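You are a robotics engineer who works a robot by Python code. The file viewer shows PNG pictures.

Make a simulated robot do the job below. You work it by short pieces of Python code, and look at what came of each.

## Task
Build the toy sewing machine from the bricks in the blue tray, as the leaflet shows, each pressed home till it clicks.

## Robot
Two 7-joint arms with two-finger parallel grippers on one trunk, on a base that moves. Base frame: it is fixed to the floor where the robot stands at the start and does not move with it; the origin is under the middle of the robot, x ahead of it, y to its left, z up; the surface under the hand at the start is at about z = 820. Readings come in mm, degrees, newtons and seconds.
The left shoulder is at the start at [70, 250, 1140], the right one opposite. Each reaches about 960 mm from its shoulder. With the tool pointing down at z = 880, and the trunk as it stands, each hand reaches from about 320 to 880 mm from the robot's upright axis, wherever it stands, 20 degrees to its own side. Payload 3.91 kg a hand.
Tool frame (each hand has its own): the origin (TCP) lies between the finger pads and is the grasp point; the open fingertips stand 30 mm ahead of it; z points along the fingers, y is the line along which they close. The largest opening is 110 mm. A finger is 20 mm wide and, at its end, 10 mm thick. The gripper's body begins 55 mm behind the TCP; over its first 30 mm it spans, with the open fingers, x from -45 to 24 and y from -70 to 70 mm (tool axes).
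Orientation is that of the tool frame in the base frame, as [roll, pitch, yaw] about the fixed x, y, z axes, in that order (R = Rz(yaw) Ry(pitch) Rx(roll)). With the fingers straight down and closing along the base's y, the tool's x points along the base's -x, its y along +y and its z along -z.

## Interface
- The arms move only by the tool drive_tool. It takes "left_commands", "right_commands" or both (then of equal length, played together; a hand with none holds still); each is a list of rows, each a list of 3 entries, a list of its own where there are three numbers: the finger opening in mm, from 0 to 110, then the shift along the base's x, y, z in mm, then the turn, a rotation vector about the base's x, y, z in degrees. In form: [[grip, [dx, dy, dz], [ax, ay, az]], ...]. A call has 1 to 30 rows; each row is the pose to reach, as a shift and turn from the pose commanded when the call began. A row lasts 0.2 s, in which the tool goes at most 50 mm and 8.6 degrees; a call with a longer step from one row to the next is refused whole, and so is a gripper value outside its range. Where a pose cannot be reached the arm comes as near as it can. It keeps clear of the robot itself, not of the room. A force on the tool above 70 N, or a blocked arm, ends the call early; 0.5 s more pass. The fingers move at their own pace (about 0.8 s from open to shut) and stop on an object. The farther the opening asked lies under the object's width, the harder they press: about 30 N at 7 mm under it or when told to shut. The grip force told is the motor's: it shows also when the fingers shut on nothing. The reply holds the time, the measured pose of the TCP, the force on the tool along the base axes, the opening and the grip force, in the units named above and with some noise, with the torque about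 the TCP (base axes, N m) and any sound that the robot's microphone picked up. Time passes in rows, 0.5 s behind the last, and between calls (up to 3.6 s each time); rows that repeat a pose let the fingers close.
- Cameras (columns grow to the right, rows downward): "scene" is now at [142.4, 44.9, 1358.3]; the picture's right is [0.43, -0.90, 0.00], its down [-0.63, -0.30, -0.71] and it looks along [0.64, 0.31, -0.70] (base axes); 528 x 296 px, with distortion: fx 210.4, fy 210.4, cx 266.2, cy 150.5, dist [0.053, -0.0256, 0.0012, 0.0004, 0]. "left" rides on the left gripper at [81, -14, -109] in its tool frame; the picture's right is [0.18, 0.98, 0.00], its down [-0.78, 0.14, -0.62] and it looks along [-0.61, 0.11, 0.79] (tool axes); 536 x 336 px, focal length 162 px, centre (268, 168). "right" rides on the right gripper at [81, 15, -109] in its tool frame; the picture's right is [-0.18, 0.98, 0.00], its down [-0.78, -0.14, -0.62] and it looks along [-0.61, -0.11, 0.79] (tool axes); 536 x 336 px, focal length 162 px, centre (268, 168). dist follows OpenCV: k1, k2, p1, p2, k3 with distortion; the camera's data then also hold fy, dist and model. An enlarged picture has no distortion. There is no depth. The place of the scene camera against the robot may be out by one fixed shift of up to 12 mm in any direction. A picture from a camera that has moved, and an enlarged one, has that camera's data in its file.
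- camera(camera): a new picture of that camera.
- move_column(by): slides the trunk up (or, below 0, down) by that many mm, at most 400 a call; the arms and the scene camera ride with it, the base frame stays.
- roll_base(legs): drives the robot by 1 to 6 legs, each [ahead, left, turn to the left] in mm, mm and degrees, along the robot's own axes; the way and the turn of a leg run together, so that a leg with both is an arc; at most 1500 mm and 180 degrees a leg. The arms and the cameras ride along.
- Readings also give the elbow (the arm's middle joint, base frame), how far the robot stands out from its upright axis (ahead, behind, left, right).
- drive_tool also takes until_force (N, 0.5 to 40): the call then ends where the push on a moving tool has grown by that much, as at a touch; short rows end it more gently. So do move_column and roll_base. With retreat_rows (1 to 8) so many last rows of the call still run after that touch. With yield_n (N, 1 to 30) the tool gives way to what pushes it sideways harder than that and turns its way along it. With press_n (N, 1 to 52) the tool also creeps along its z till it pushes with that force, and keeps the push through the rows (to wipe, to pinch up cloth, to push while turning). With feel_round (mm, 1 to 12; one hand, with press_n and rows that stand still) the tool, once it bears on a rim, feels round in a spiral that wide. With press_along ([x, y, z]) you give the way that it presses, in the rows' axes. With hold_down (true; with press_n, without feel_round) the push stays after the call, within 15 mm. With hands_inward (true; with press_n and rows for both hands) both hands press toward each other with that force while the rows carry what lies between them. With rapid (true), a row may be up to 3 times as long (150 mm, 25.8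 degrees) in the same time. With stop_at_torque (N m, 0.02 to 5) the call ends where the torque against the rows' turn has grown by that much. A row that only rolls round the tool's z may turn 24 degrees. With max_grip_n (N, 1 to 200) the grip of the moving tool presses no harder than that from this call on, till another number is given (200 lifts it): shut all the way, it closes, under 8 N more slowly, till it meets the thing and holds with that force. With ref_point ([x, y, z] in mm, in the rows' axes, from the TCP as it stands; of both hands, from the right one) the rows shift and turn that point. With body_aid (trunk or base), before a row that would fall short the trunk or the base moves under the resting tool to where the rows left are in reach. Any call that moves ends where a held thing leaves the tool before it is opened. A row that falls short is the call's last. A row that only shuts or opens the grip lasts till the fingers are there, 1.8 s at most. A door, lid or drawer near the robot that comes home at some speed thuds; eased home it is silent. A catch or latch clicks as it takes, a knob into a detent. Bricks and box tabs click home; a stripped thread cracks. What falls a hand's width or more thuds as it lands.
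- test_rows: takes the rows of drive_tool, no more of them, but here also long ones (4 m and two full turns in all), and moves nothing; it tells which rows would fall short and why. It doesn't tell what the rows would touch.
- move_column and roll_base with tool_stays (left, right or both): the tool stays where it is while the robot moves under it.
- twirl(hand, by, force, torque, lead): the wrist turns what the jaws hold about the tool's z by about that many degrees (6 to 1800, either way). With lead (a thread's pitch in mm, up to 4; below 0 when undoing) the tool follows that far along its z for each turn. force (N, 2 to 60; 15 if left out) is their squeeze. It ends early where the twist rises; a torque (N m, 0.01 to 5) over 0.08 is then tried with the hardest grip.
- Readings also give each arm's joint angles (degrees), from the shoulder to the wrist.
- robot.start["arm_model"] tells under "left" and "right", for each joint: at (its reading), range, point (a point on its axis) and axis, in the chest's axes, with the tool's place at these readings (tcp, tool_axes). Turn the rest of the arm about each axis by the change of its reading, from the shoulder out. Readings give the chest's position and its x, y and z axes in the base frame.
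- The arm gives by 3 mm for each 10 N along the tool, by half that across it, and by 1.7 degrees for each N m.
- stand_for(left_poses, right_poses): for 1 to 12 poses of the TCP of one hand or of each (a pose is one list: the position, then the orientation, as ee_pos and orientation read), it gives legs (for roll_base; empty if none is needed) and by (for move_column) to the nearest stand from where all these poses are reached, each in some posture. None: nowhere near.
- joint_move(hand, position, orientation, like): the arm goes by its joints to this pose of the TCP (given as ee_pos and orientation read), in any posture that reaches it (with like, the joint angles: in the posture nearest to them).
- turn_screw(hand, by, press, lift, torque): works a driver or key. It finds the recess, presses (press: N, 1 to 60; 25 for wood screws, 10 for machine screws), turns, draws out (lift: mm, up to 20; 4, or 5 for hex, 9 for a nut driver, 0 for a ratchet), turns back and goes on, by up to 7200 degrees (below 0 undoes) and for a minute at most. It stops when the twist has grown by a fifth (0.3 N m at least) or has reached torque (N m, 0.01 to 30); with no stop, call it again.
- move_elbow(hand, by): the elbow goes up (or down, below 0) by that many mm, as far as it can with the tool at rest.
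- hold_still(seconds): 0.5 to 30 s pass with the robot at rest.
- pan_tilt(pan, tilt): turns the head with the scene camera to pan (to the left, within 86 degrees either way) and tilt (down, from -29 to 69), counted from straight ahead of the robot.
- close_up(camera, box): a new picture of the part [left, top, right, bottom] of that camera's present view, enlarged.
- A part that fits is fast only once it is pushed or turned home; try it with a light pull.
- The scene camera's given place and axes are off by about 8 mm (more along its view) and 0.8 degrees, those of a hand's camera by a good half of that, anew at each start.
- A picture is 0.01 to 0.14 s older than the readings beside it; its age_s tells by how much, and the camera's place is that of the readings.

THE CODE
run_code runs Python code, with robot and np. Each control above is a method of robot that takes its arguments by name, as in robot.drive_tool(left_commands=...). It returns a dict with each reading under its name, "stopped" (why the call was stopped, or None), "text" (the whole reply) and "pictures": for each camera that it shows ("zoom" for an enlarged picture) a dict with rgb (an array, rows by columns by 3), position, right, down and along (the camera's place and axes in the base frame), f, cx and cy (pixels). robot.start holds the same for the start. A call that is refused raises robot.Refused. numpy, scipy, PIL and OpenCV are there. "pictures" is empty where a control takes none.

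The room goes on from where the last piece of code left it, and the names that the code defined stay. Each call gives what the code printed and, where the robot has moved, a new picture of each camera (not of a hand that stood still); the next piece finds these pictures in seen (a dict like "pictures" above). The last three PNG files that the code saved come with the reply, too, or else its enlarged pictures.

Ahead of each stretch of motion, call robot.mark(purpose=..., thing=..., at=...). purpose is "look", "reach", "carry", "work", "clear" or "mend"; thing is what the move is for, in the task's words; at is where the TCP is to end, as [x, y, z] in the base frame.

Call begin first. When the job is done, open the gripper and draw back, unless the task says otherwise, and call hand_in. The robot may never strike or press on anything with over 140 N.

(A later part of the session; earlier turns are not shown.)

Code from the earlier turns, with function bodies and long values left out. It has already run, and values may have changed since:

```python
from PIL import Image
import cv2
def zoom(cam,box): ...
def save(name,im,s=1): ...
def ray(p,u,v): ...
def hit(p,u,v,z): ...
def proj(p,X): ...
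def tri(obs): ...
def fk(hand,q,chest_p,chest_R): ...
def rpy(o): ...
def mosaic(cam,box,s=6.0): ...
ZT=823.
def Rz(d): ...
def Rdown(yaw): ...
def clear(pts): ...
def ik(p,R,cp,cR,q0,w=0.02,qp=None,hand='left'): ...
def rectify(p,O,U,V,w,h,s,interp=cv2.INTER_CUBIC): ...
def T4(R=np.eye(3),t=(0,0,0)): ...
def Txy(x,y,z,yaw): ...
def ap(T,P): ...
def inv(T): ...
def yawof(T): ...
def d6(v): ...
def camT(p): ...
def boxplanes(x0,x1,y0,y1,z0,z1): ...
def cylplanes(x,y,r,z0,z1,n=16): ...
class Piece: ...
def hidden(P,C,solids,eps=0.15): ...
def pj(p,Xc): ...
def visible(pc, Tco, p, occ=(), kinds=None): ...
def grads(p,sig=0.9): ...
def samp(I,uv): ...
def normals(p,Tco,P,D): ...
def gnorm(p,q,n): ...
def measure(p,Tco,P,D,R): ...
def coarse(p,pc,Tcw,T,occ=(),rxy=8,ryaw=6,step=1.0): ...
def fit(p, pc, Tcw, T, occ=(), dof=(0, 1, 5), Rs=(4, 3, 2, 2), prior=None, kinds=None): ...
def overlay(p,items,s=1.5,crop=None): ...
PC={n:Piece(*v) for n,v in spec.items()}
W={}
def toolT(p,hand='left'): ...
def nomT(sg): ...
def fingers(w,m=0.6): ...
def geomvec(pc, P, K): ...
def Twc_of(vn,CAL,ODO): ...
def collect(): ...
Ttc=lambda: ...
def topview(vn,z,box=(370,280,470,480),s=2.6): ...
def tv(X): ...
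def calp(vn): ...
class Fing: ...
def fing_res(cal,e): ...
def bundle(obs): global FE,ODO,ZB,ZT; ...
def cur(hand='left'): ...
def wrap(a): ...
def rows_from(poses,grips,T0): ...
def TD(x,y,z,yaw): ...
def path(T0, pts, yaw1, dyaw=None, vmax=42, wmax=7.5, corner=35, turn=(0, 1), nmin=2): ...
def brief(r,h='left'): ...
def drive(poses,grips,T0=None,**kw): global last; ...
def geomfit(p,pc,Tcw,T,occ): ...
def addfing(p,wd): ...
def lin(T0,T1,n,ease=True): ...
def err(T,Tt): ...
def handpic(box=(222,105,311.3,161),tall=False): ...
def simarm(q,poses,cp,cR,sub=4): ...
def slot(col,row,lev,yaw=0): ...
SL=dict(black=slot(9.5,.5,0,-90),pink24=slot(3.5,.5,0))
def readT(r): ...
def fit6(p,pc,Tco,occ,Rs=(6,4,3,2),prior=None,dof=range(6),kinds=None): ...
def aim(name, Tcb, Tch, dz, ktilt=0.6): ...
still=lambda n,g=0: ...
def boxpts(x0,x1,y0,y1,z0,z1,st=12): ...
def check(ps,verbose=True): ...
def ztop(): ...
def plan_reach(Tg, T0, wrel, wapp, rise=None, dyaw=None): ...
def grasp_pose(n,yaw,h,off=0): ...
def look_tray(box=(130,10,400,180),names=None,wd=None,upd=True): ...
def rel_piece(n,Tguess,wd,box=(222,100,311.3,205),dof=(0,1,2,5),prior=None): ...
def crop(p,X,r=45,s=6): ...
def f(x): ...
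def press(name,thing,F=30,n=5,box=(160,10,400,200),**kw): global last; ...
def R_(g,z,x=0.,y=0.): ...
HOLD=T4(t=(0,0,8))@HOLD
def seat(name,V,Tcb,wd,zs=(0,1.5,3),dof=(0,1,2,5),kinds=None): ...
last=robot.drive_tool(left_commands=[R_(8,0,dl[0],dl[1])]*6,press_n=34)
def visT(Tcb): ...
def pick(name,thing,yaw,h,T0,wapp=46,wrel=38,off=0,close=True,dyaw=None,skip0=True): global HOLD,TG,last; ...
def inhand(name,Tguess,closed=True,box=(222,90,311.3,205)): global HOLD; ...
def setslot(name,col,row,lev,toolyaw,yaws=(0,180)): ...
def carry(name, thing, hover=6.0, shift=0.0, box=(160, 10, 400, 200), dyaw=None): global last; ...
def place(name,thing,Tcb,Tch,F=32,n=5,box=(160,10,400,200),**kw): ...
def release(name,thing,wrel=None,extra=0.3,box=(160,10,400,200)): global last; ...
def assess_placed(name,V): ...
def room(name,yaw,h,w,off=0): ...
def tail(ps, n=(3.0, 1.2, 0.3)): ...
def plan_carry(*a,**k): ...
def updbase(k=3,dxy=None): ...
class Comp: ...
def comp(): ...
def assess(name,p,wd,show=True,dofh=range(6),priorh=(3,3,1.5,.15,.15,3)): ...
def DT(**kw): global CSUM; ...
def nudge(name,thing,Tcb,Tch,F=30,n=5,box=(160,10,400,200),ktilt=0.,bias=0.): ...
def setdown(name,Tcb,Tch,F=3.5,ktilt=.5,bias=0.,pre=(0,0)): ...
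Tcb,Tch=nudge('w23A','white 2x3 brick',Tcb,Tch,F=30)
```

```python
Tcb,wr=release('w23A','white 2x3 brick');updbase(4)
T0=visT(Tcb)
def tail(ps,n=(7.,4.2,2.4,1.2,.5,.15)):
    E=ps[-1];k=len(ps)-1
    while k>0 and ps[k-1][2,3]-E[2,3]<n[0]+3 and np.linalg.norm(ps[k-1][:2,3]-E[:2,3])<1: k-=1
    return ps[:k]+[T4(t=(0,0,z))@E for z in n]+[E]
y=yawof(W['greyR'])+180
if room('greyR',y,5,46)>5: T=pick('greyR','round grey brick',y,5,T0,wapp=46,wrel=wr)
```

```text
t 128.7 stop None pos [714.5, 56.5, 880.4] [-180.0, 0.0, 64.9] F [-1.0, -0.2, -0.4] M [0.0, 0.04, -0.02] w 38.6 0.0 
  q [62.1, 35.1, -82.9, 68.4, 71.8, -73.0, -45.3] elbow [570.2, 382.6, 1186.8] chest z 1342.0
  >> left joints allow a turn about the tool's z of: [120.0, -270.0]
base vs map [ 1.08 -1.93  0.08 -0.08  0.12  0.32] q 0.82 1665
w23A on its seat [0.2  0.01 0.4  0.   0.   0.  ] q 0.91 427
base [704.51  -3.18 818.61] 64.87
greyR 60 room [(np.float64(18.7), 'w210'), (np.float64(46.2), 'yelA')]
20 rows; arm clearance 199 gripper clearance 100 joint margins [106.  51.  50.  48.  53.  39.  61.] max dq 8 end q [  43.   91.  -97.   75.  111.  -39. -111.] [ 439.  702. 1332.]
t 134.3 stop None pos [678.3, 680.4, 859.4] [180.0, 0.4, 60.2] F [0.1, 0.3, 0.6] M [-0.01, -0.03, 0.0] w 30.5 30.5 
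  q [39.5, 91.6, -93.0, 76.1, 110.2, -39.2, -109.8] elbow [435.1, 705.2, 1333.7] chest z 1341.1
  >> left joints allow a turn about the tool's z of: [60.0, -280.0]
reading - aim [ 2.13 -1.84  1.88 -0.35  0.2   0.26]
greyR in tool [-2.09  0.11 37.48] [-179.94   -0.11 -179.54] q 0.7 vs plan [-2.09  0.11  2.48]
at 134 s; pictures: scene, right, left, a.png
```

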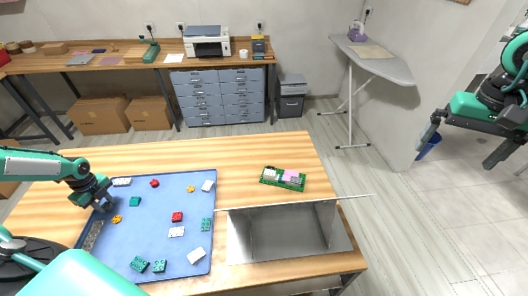

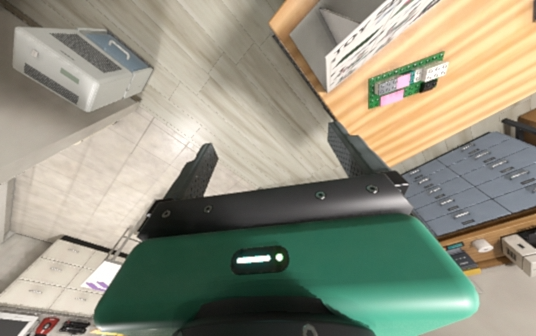

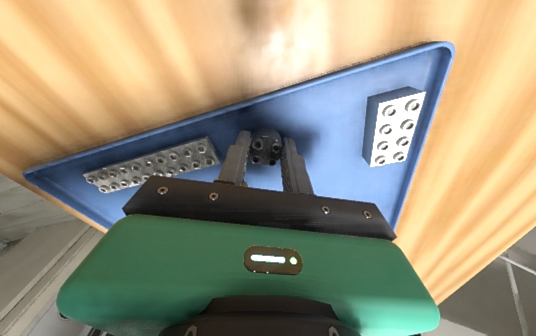

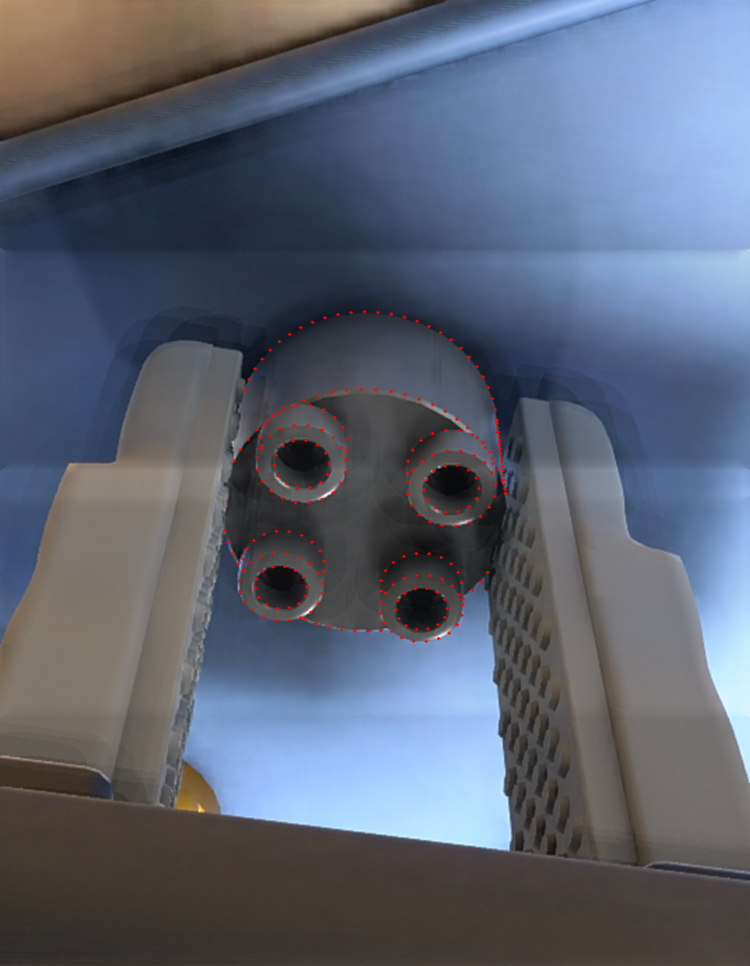

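```python
p=mosaic('left',[20,35,460,215]);Tct=inv(Ttc());oc=[(Tct,fingers(30.5,.6))]
Tv=W['greyR']@inv(HOLD);Tcw=inv(Tv@Ttc());items=[]
for n in('w24A','w210'):
    T,sc=coarse(p,PC[n],Tcw,W[n],oc,rxy=4,ryaw=1.5,step=.4);T,d=fit(p,PC[n],Tcw,T,oc,dof=(0,1,2,5),Rs=(6,4,3,2));print(n,err(T,W[n]),d['q']);items.append((Tcw@T,d['P'],(255,0,0)))
save('a.png',overlay(p,items,.7));PG=p;TcwG=Tcw
for nm,vn in(('b.png','ML2'),('c.png','MS2')):
    im=topview(vn,ZT+10,(490,265,330,150),5).copy()
    for n in('w23B','tp23','yelB'):
        pc=PC[n];X=ap(W[n],pc.P[pc.K==2])
        for x,y,z in X: cv2.circle(im,(int((415-y)*5),int((820-x)*5)),1,(255,0,0),-1)
    for y in range(270,410,10): cv2.line(im,((415-y)*5,0),((415-y)*5,12),(0,0,0),1);cv2.line(im,((415-y)*5,1000),((415-y)*5,1012),(0,0,0),1);cv2.putText(im,str(y),((415-y)*5-14,26),0,.4,(0,0,0),1)
    save(nm,im)
```

```text
w24A [-1.18  2.13  0.39  0.    0.    0.11] 0.8304794520547946
w210 [-0.46  2.21  0.77  0.    0.    0.05] 0.7176616915422885
at 134 s; pictures: a.png, b.png, c.png
```

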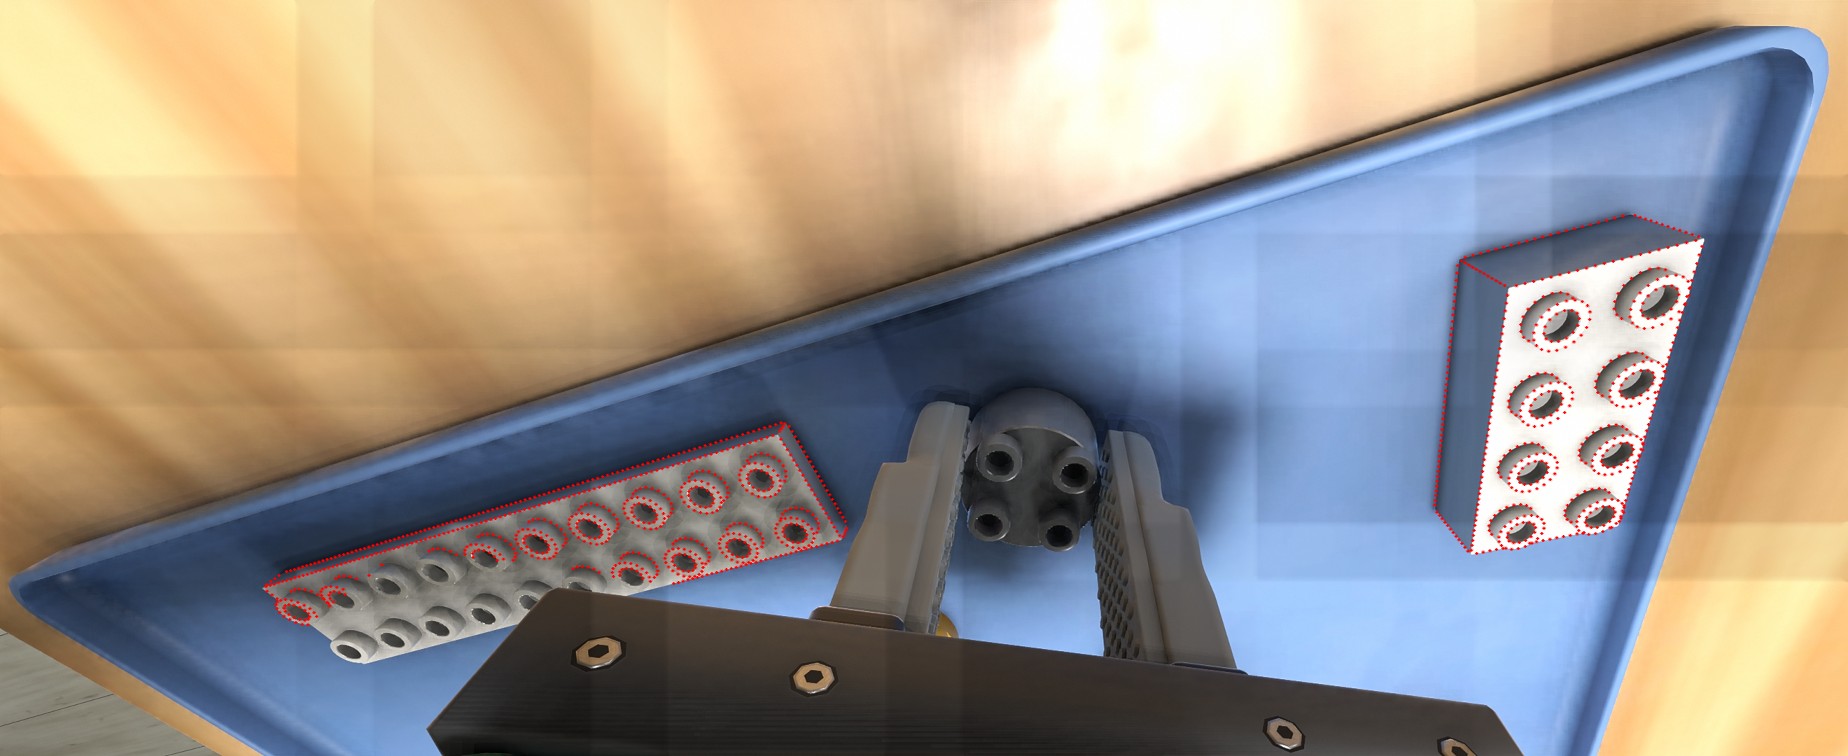

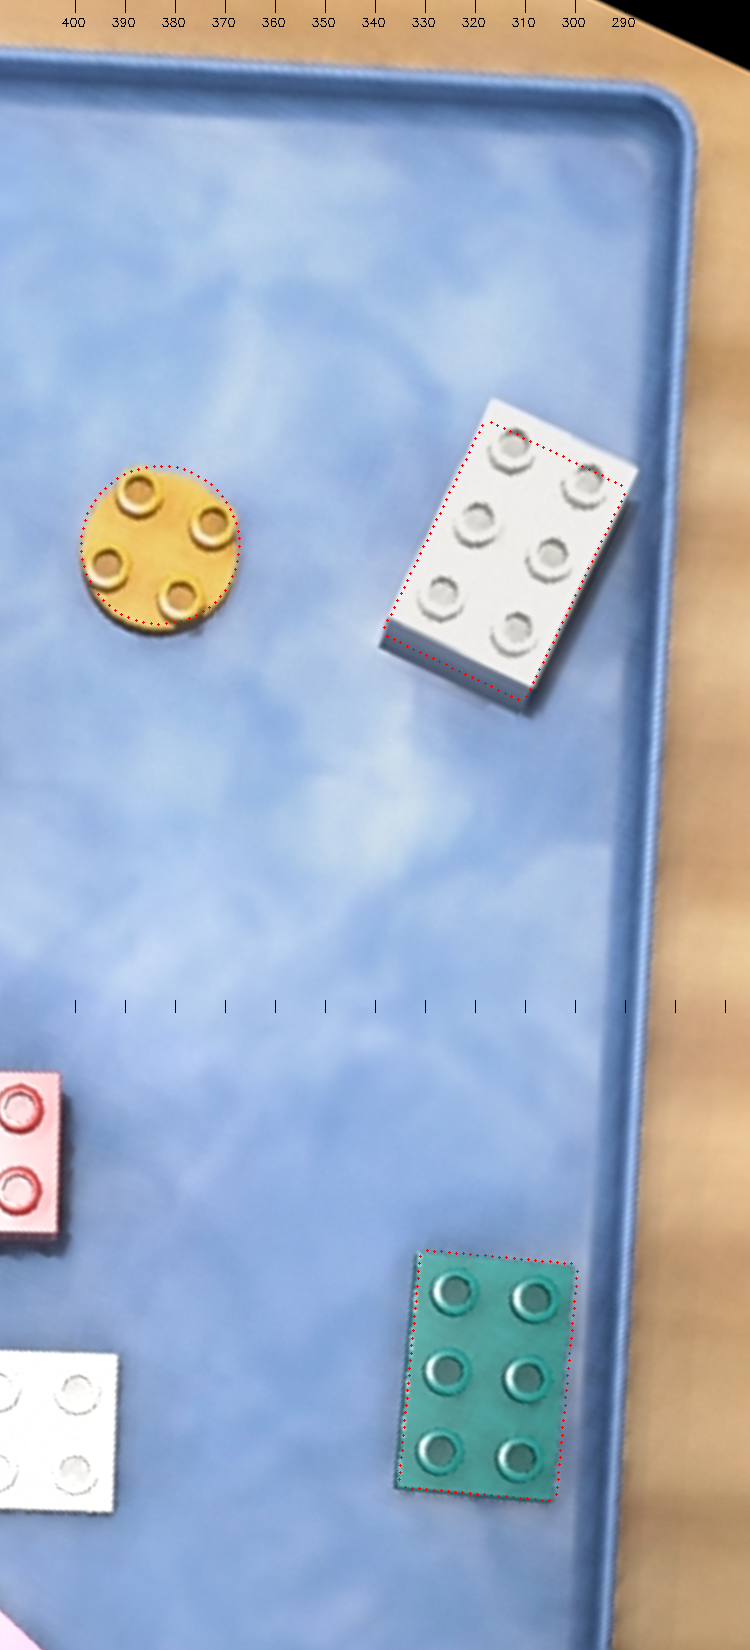

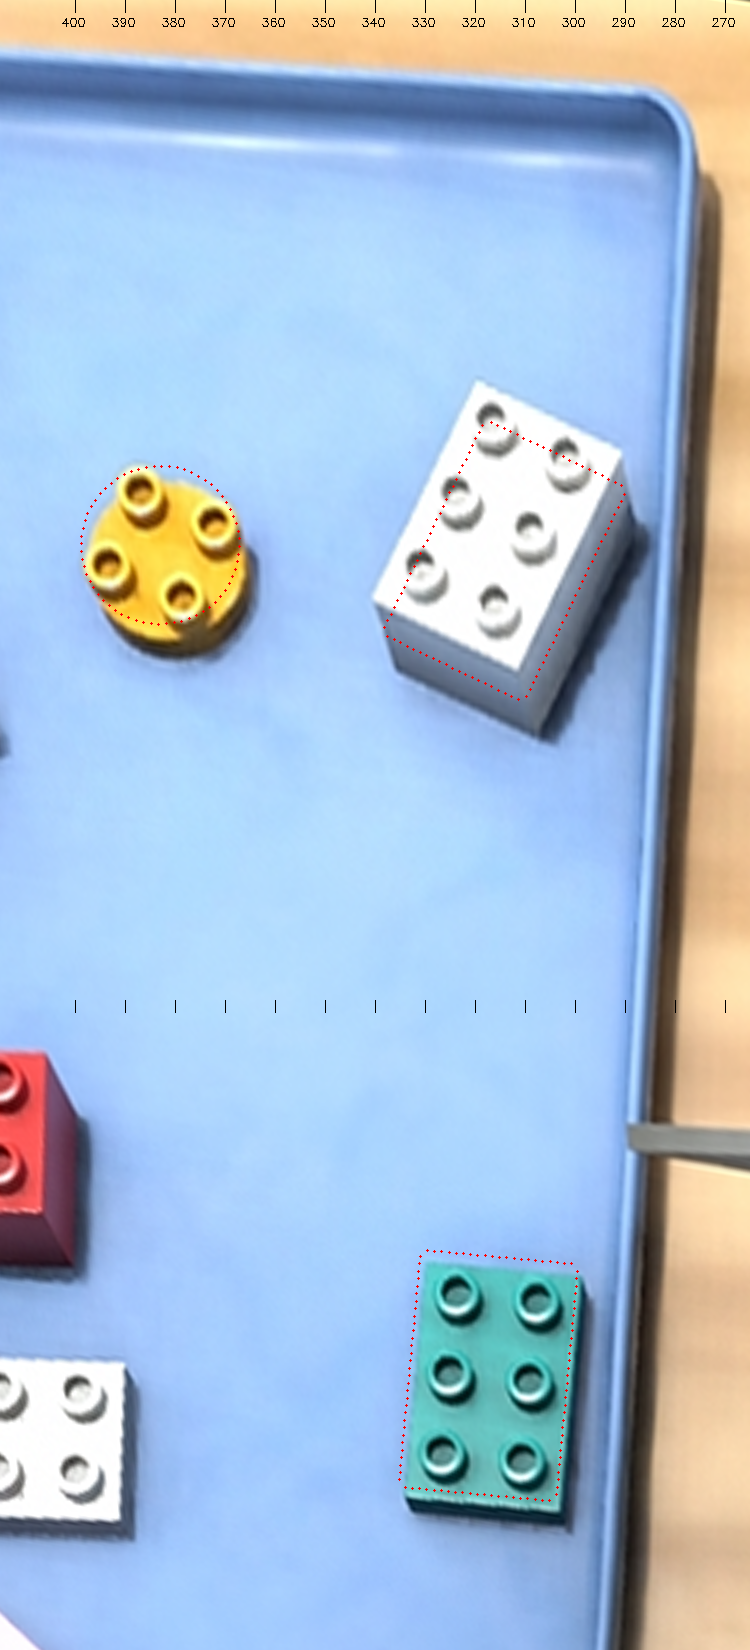

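```python
HOLD=T4(t=(.2,0,-.4))@HOLD
setslot('greyR',1.5,3.5,4,64.5,yaws=(0,90,180,270))
Tcb,Tch=carry('greyR','round grey brick',hover=4)
```

```text
27 rows; arm clearance 140 gripper clearance 65 joint margins [106.  44.  55.  43.  55.  34.  63.] max dq 9 end q [ 63.  21. -79.  61.  67. -78. -40.] [ 552.  291. 1170.]
t 140.5 stop None pos [663.5, -52.6, 895.7] [180.0, -0.1, 65.7] F [-1.0, -0.3, -0.4] M [0.0, -0.02, -0.02] w 30.5 30.4 
  q [63.4, 22.3, -81.2, 62.7, 68.6, -77.2, -38.3] elbow [555.4, 295.9, 1175.9] chest z 1342.0
  >> left joints allow a turn about the tool's z of: [130.0, -220.0]
base vs map [-0.1  -0.4   1.43 -0.04  0.14  0.22] q 0.8 2096
hold change [-0.3  -0.02  0.52  0.   -0.02 -0.02] q 0.73 hold [-2.19  0.09 37.6 ]
piece in slot frame [-0.12 -0.41  5.92  0.16  0.28  0.17]
vision - aim [-0.36  0.41 -1.95  0.13 -0.18  0.15]
at 141 s; pictures: scene, left, a.png
```

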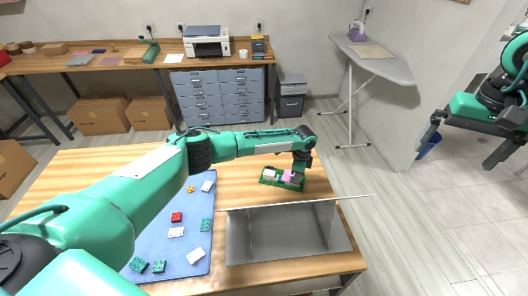

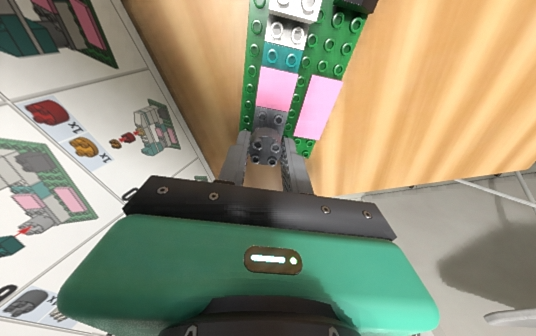

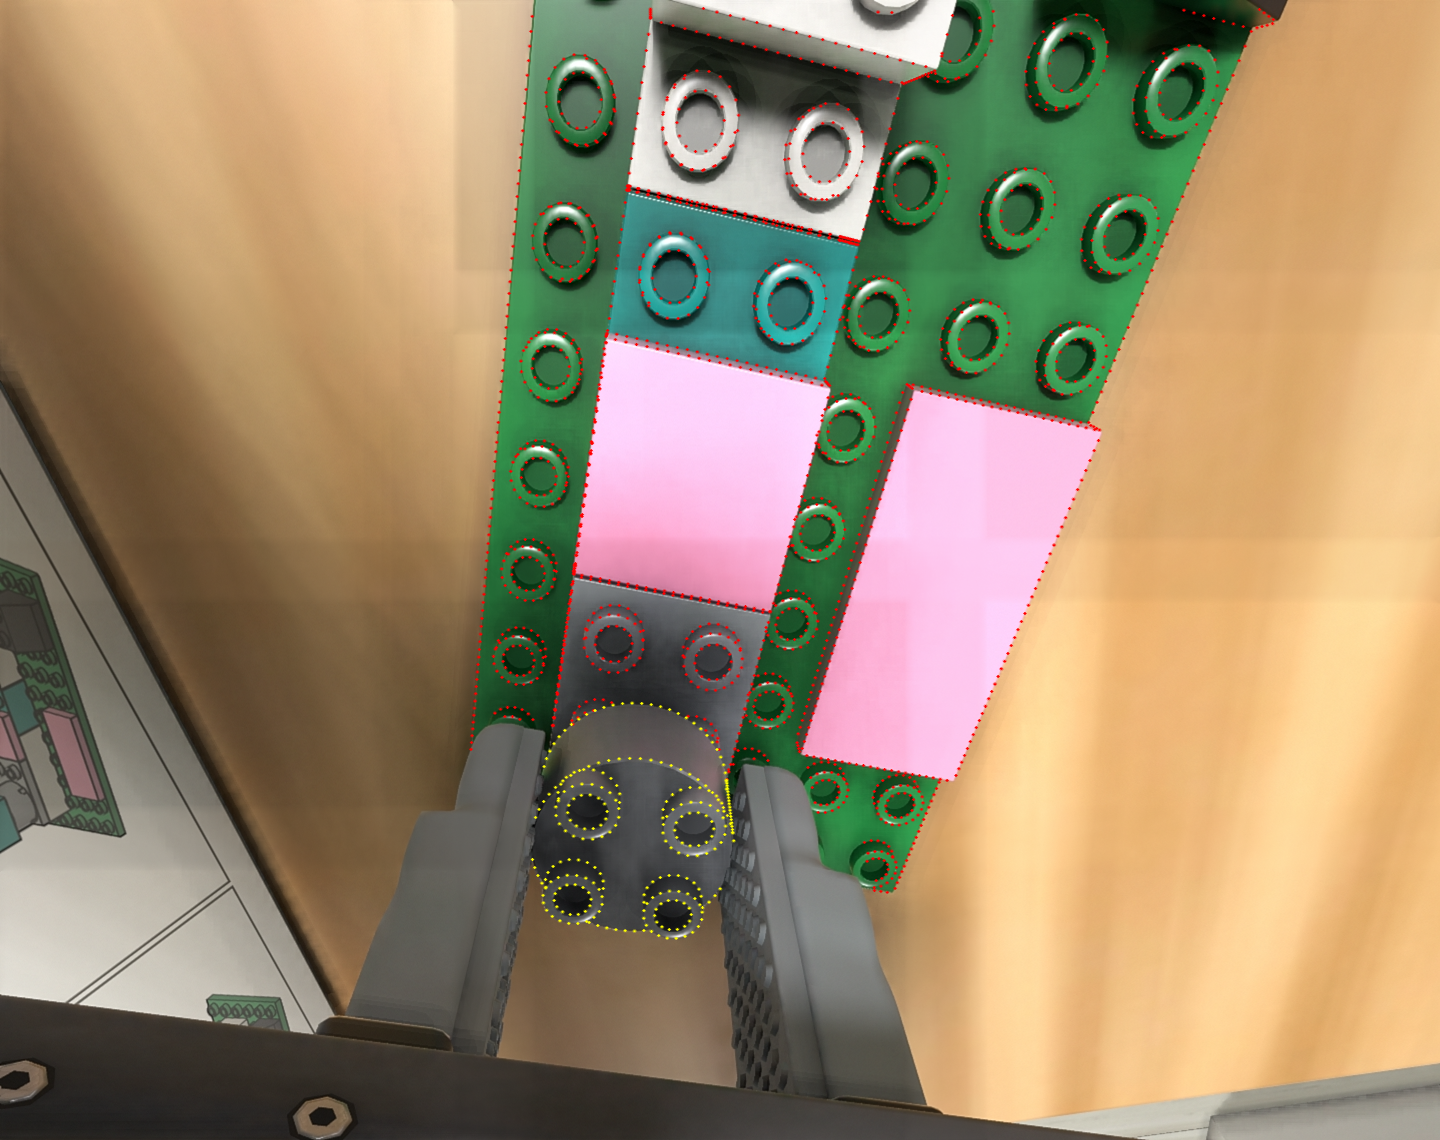

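```python
Tcb,Tch=place('greyR','round grey brick',Tcb,Tch,F=28,ktilt=.3)
```

```text
correction [ 0.37 -0.25 -0.5  -0.06  0.08 -0.17]
t 142.2 stop stopped in row 6 (left hand): the force on the tool changed by as much as was asked; the commanded pose now lies on the row's line, as far along as the tool got pos [665.4, -51.8, 891.4] [-179.9, -0.1, 65.7] F [-1.4, 0.4, 0.1] M [-0.05, 0.01, 0.02] w 30.5 30.0 
  q [63.6, 22.0, -82.3, 61.8, 69.3, -76.3, -38.5] elbow [555.3, 292.2, 1180.0] chest z 1343.1
  >> left joints allow a turn about the tool's z of: [130.0, -220.0]
  >> stopped in row 6 (left hand): the force on the tool changed by as much as was asked; the commanded pose now lies on the row's line, as far along as the tool got
base vs map [1.45 1.37 0.8  0.06 0.16 0.3 ] q 0.8 2050
hold change [-0.28 -0.03  0.5   0.   -0.03 -0.01] q 0.76 hold [-2.18  0.08 37.58]
piece in slot frame [0.52 0.12 2.34 0.12 0.19 0.08]
t 143.4 stop None pos [665.8, -52.4, 887.4] [180.0, -0.1, 65.7] F [-2.6, 5.6, 29.5] M [0.09, 0.15, -0.01] w 30.5 29.8 
  q [63.2, 21.0, -82.0, 59.7, 69.2, -75.8, -39.7] elbow [555.2, 286.8, 1177.8] chest z 1344.1
  >> left joints allow a turn about the tool's z of: [130.0, -220.0]
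  >> heard: click
base vs map [1.86 0.83 0.18 0.08 0.12 0.33] q 0.79 2012
hold change [-0.21 -0.06  0.38  0.03 -0.02 -0.03] q 0.75 hold [-2.1   0.05 37.46]
piece in slot frame [ 0.47  0.15 -0.87  0.17  0.16  0.06]
at 143 s; pictures: scene, left, a.png
```

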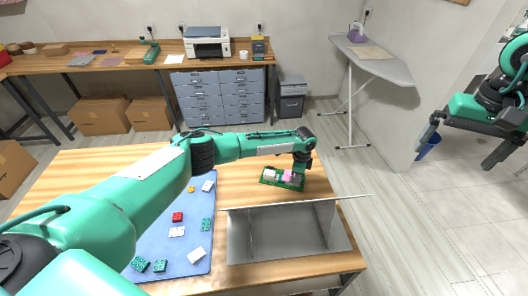

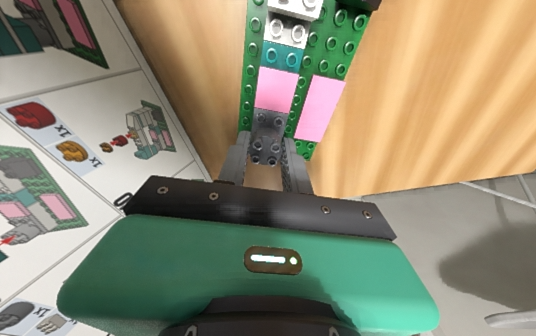

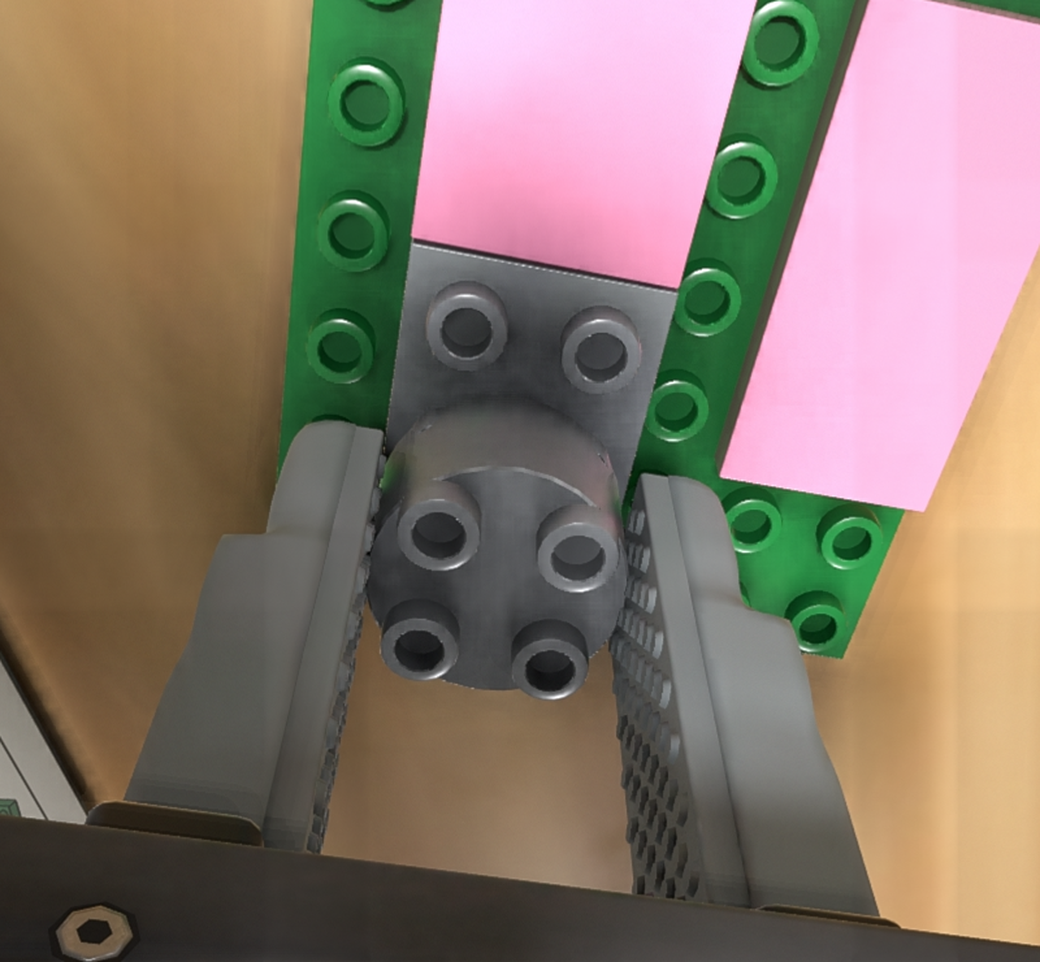

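```python
Tcb,wr=release('greyR','round grey brick');updbase(4)
V=mosaic('left',[222,100,311.3,205]);oc=[(inv(Ttc()),fingers(last['left_width'],.6))]
print('geom',geomfit(V,PC['greyR'],Tcb,SL['greyR'],oc))
T,d=fit(V,PC['greyR'],Tcb@SL['greyR'],np.eye(4),oc,dof=(0,1,2,5),Rs=(4,3,2),kinds=(3,4));print('studs only',err(T,np.eye(4)),d['q'])
T0=visT(Tcb)
y=yawof(W['w23B']);keepW=W['w23B'].copy();W['w23B']=T4(t=(.43,.9,0))@keepW
if room('w23B',y,13.5,40,off=5)>5: T=pick('w23B','white 2x3 brick',y,13.5,T0,wapp=41,wrel=wr,off=5,close=False)
```

```text
t 144.5 stop None pos [664.6, -53.7, 887.6] [-179.9, -0.1, 65.0] F [0.7, 1.0, -0.4] M [0.0, 0.02, 0.02] w 38.1 0.0 
  q [63.2, 21.6, -81.9, 61.2, 68.9, -76.2, -39.2] elbow [555.3, 289.9, 1173.7] chest z 1344.8
  >> left joints allow a turn about the tool's z of: [130.0, -220.0]
base vs map [ 1.76 -1.4   0.33  0.04  0.16 -0.05] q 0.79 2296
greyR on its seat [ 0.15  0.02 -0.24  0.    0.   -0.09] q 0.8 273
base [705.75  -3.08 818.81] 65.07
geom [ 0.28  0.08 -0.46 -0.02 -0.04  0.04  0.07 -0.01]
studs only [ 0.2   0.08 -0.32  0.    0.   -0.08] 0.9191176470588235
w23B 154 room [(np.float64(18.4), 'yelB'), (np.float64(114.4), 'tp23')]
16 rows; arm clearance 151 gripper clearance 70 joint margins [105.  45.  65.  52.  91.  35. 133.] max dq 8 end q [ 44.  65. -73.  88.  72. -65.  33.] [ 516.  593. 1219.]
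t 148.3 stop None pos [702.8, 316.9, 864.7] [-179.5, 0.4, 154.1] F [-0.5, -0.7, 2.4] M [-0.08, 0.03, 0.0] w 41.5 0.1 
  q [44.9, 66.0, -73.2, 89.3, 71.9, -64.5, 34.0] elbow [513.7, 601.0, 1218.7] chest z 1342.5
  >> left joints allow a turn about the tool's z of: [200.0, -140.0]
reading - aim [ 0.26 -0.53 -1.32 -0.62 -0.14 -0.08]
w23B in tool [-3.44  0.31 42.56] [179.81   0.37   0.14] q 0.68 vs plan [ 1.56  0.31 -0.94]
at 148 s; pictures: scene, left, a.png
```

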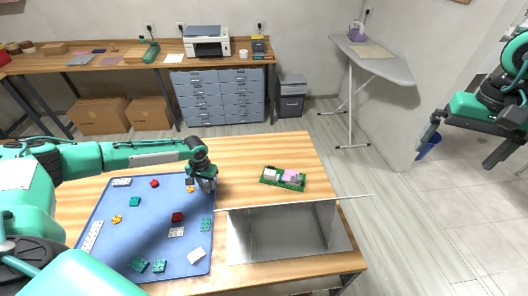

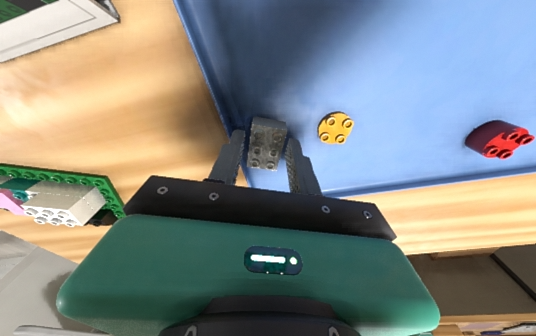

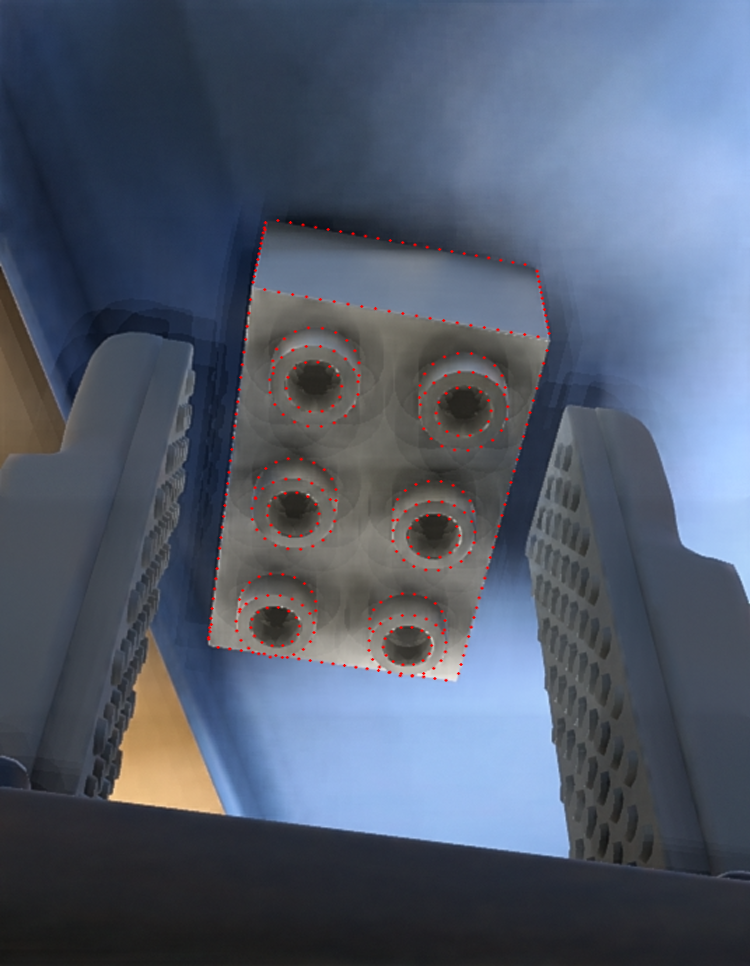

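```python
last=robot.drive_tool(left_commands=[R_(39,1.2),R_(0,1.2)]);brief(last);TG=T4(t=(0,0,1.2))@TG
T=inhand('w23B',T4(t=(0,-.3,.5))@HOLD)
im=np.array(Image.open('a.png'));save('b.png',im)
setslot('w23B',9,3.5,6,64.5)
if T[2,3]<45 and last['left_width']>29: Tcb,Tch=carry('w23B','white 2x3 brick',hover=5,box=(160,30,400,220))
```

```text
t 149.6 stop None pos [703.1, 316.8, 866.0] [-179.9, 0.1, 154.2] F [-1.0, -0.2, 0.3] M [-0.04, 0.01, -0.02] w 30.6 30.4 
  q [45.1, 65.9, -73.2, 89.3, 71.7, -65.1, 34.3] elbow [516.7, 597.9, 1223.0] chest z 1342.4
  >> left joints allow a turn about the tool's z of: [200.0, -140.0]
w23B in tool [-3.66 -0.09 42.92] [-179.96    0.13    0.12] q 0.67 vs plan [-0.22 -0.1  -0.14]
22 rows; arm clearance 203 gripper clearance 103 joint margins [106.  59.  68.  51.  91.  35. 127.] max dq 7 end q [ 63.  36. -79.  70.  71. -77. -45.] [ 573.  388. 1193.]
t 154.1 stop None pos [717.0, 57.3, 916.1] [-179.7, 0.3, 65.5] F [0.1, 0.6, 0.0] M [-0.01, 0.02, -0.03] w 30.6 29.6 
  q [62.2, 36.5, -78.3, 71.4, 70.7, -77.8, -44.7] elbow [572.1, 392.1, 1191.9] chest z 1344.2
  >> left joints allow a turn about the tool's z of: [120.0, -270.0]
base vs map [-0.41 -1.22  0.11 -0.16  0.2  -0.06] q 0.85 1293
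hold change [-0.    0.05  0.04 -0.01 -0.17 -0.09] q 0.81 hold [-3.66 -0.04 42.96]
piece in slot frame [ 0.66 -0.21  9.63  0.22  0.11  0.46]
vision - aim [0.54 0.44 0.27 0.01 0.2  0.37]
at 154 s; pictures: scene, left, b.png, a.png
```

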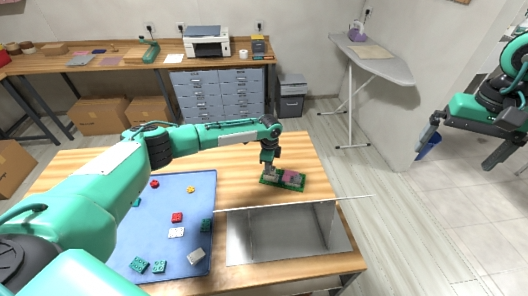

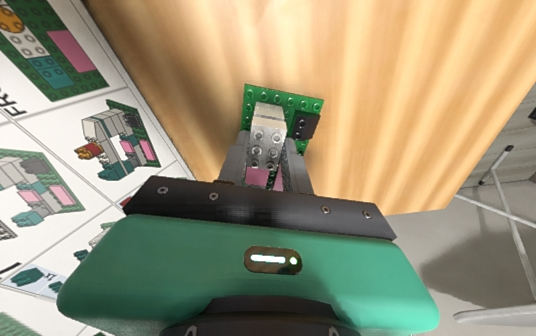

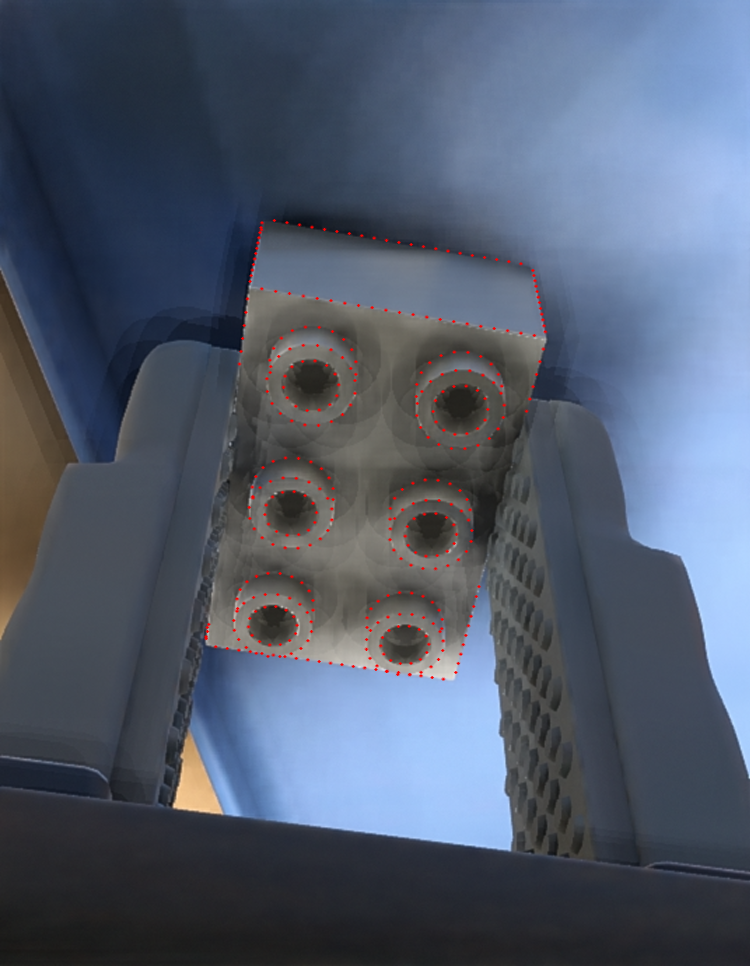

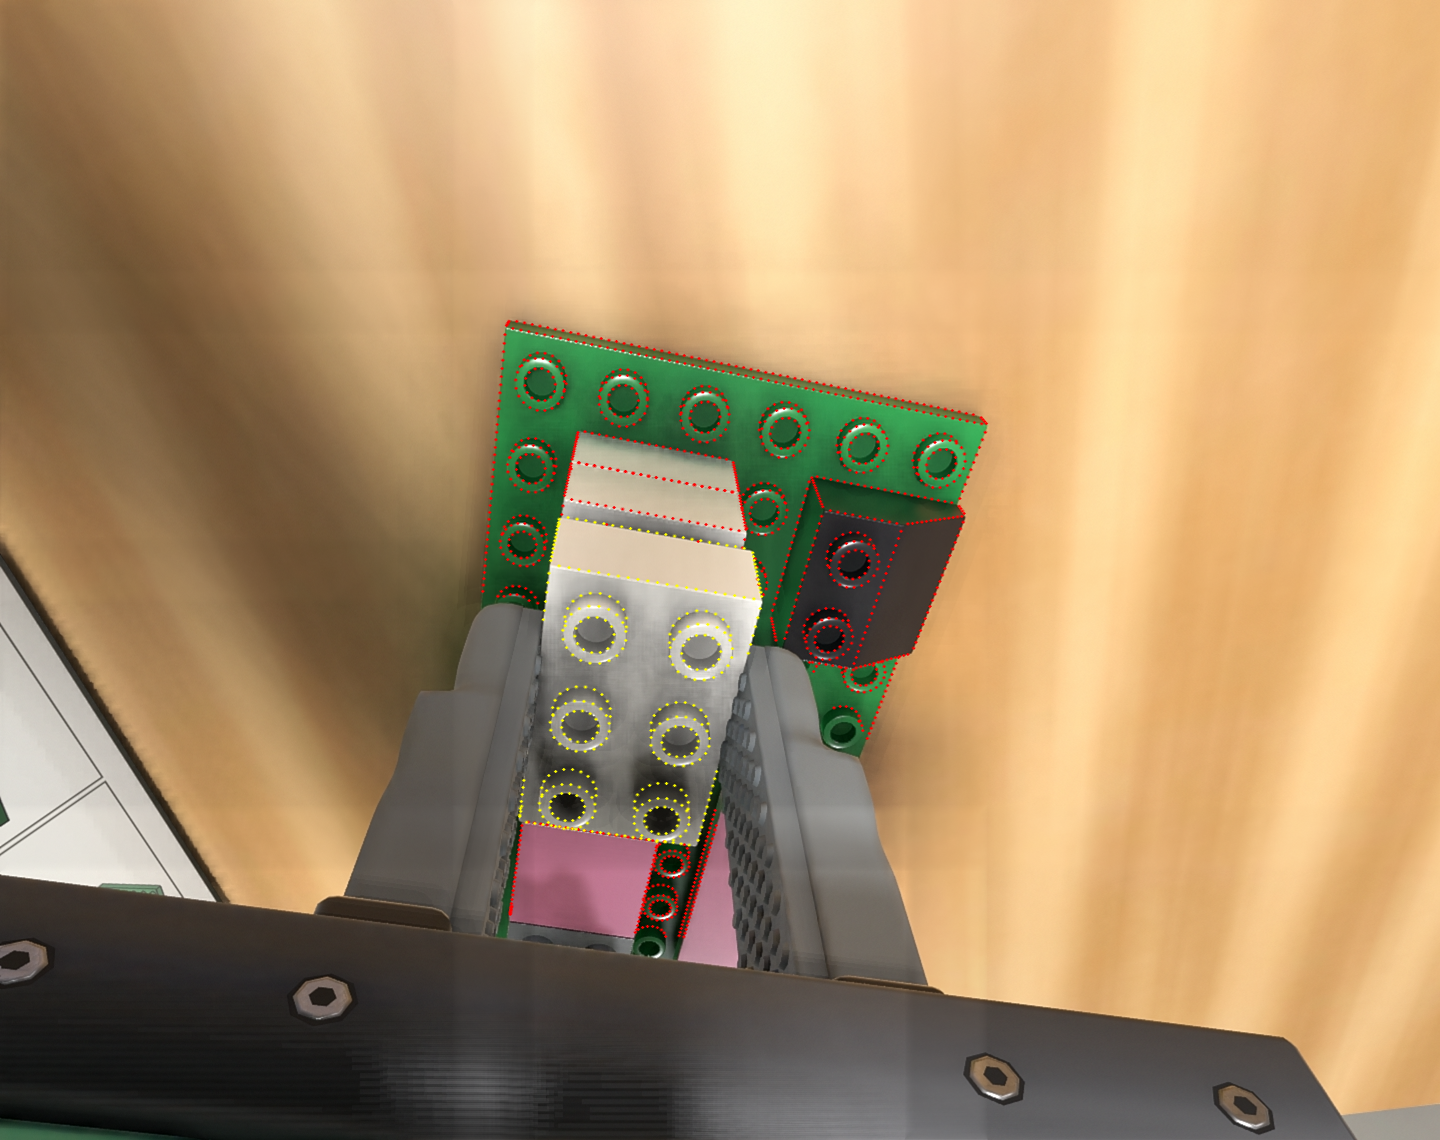

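```python
Tcb,Tch=place('w23B','white 2x3 brick',Tcb,Tch,F=30,ktilt=.3)
```

```text
correction [-0.51 -0.53 -2.82  0.   -0.07 -0.46]
t 155.8 stop stopped in row 6 (left hand): the force on the tool changed by as much as was asked; the commanded pose now lies on the row's line, as far along as the tool got pos [717.2, 54.6, 910.5] [-179.8, 0.2, 64.9] F [1.2, 0.3, 0.9] M [0.04, -0.02, -0.01] w 30.6 30.1 
  q [61.9, 35.9, -78.3, 70.4, 70.5, -77.4, -45.5] elbow [571.3, 387.1, 1191.3] chest z 1344.2
  >> left joints allow a turn about the tool's z of: [120.0, -270.0]
  >> stopped in row 6 (left hand): the force on the tool changed by as much as was asked; the commanded pose now lies on the row's line, as far along as the tool got
base vs map [-0.57 -2.49 -0.29 -0.17  0.01 -0.15] q 0.86 1273
hold change [-0.08  0.07  0.03 -0.01 -0.29 -0.02] q 0.85 hold [-3.74 -0.03 42.95]
piece in slot frame [-0.43 -1.26  4.41  0.3   0.19 -0.12]
NOT PRESSED
at 156 s; pictures: scene, left, a.png
```

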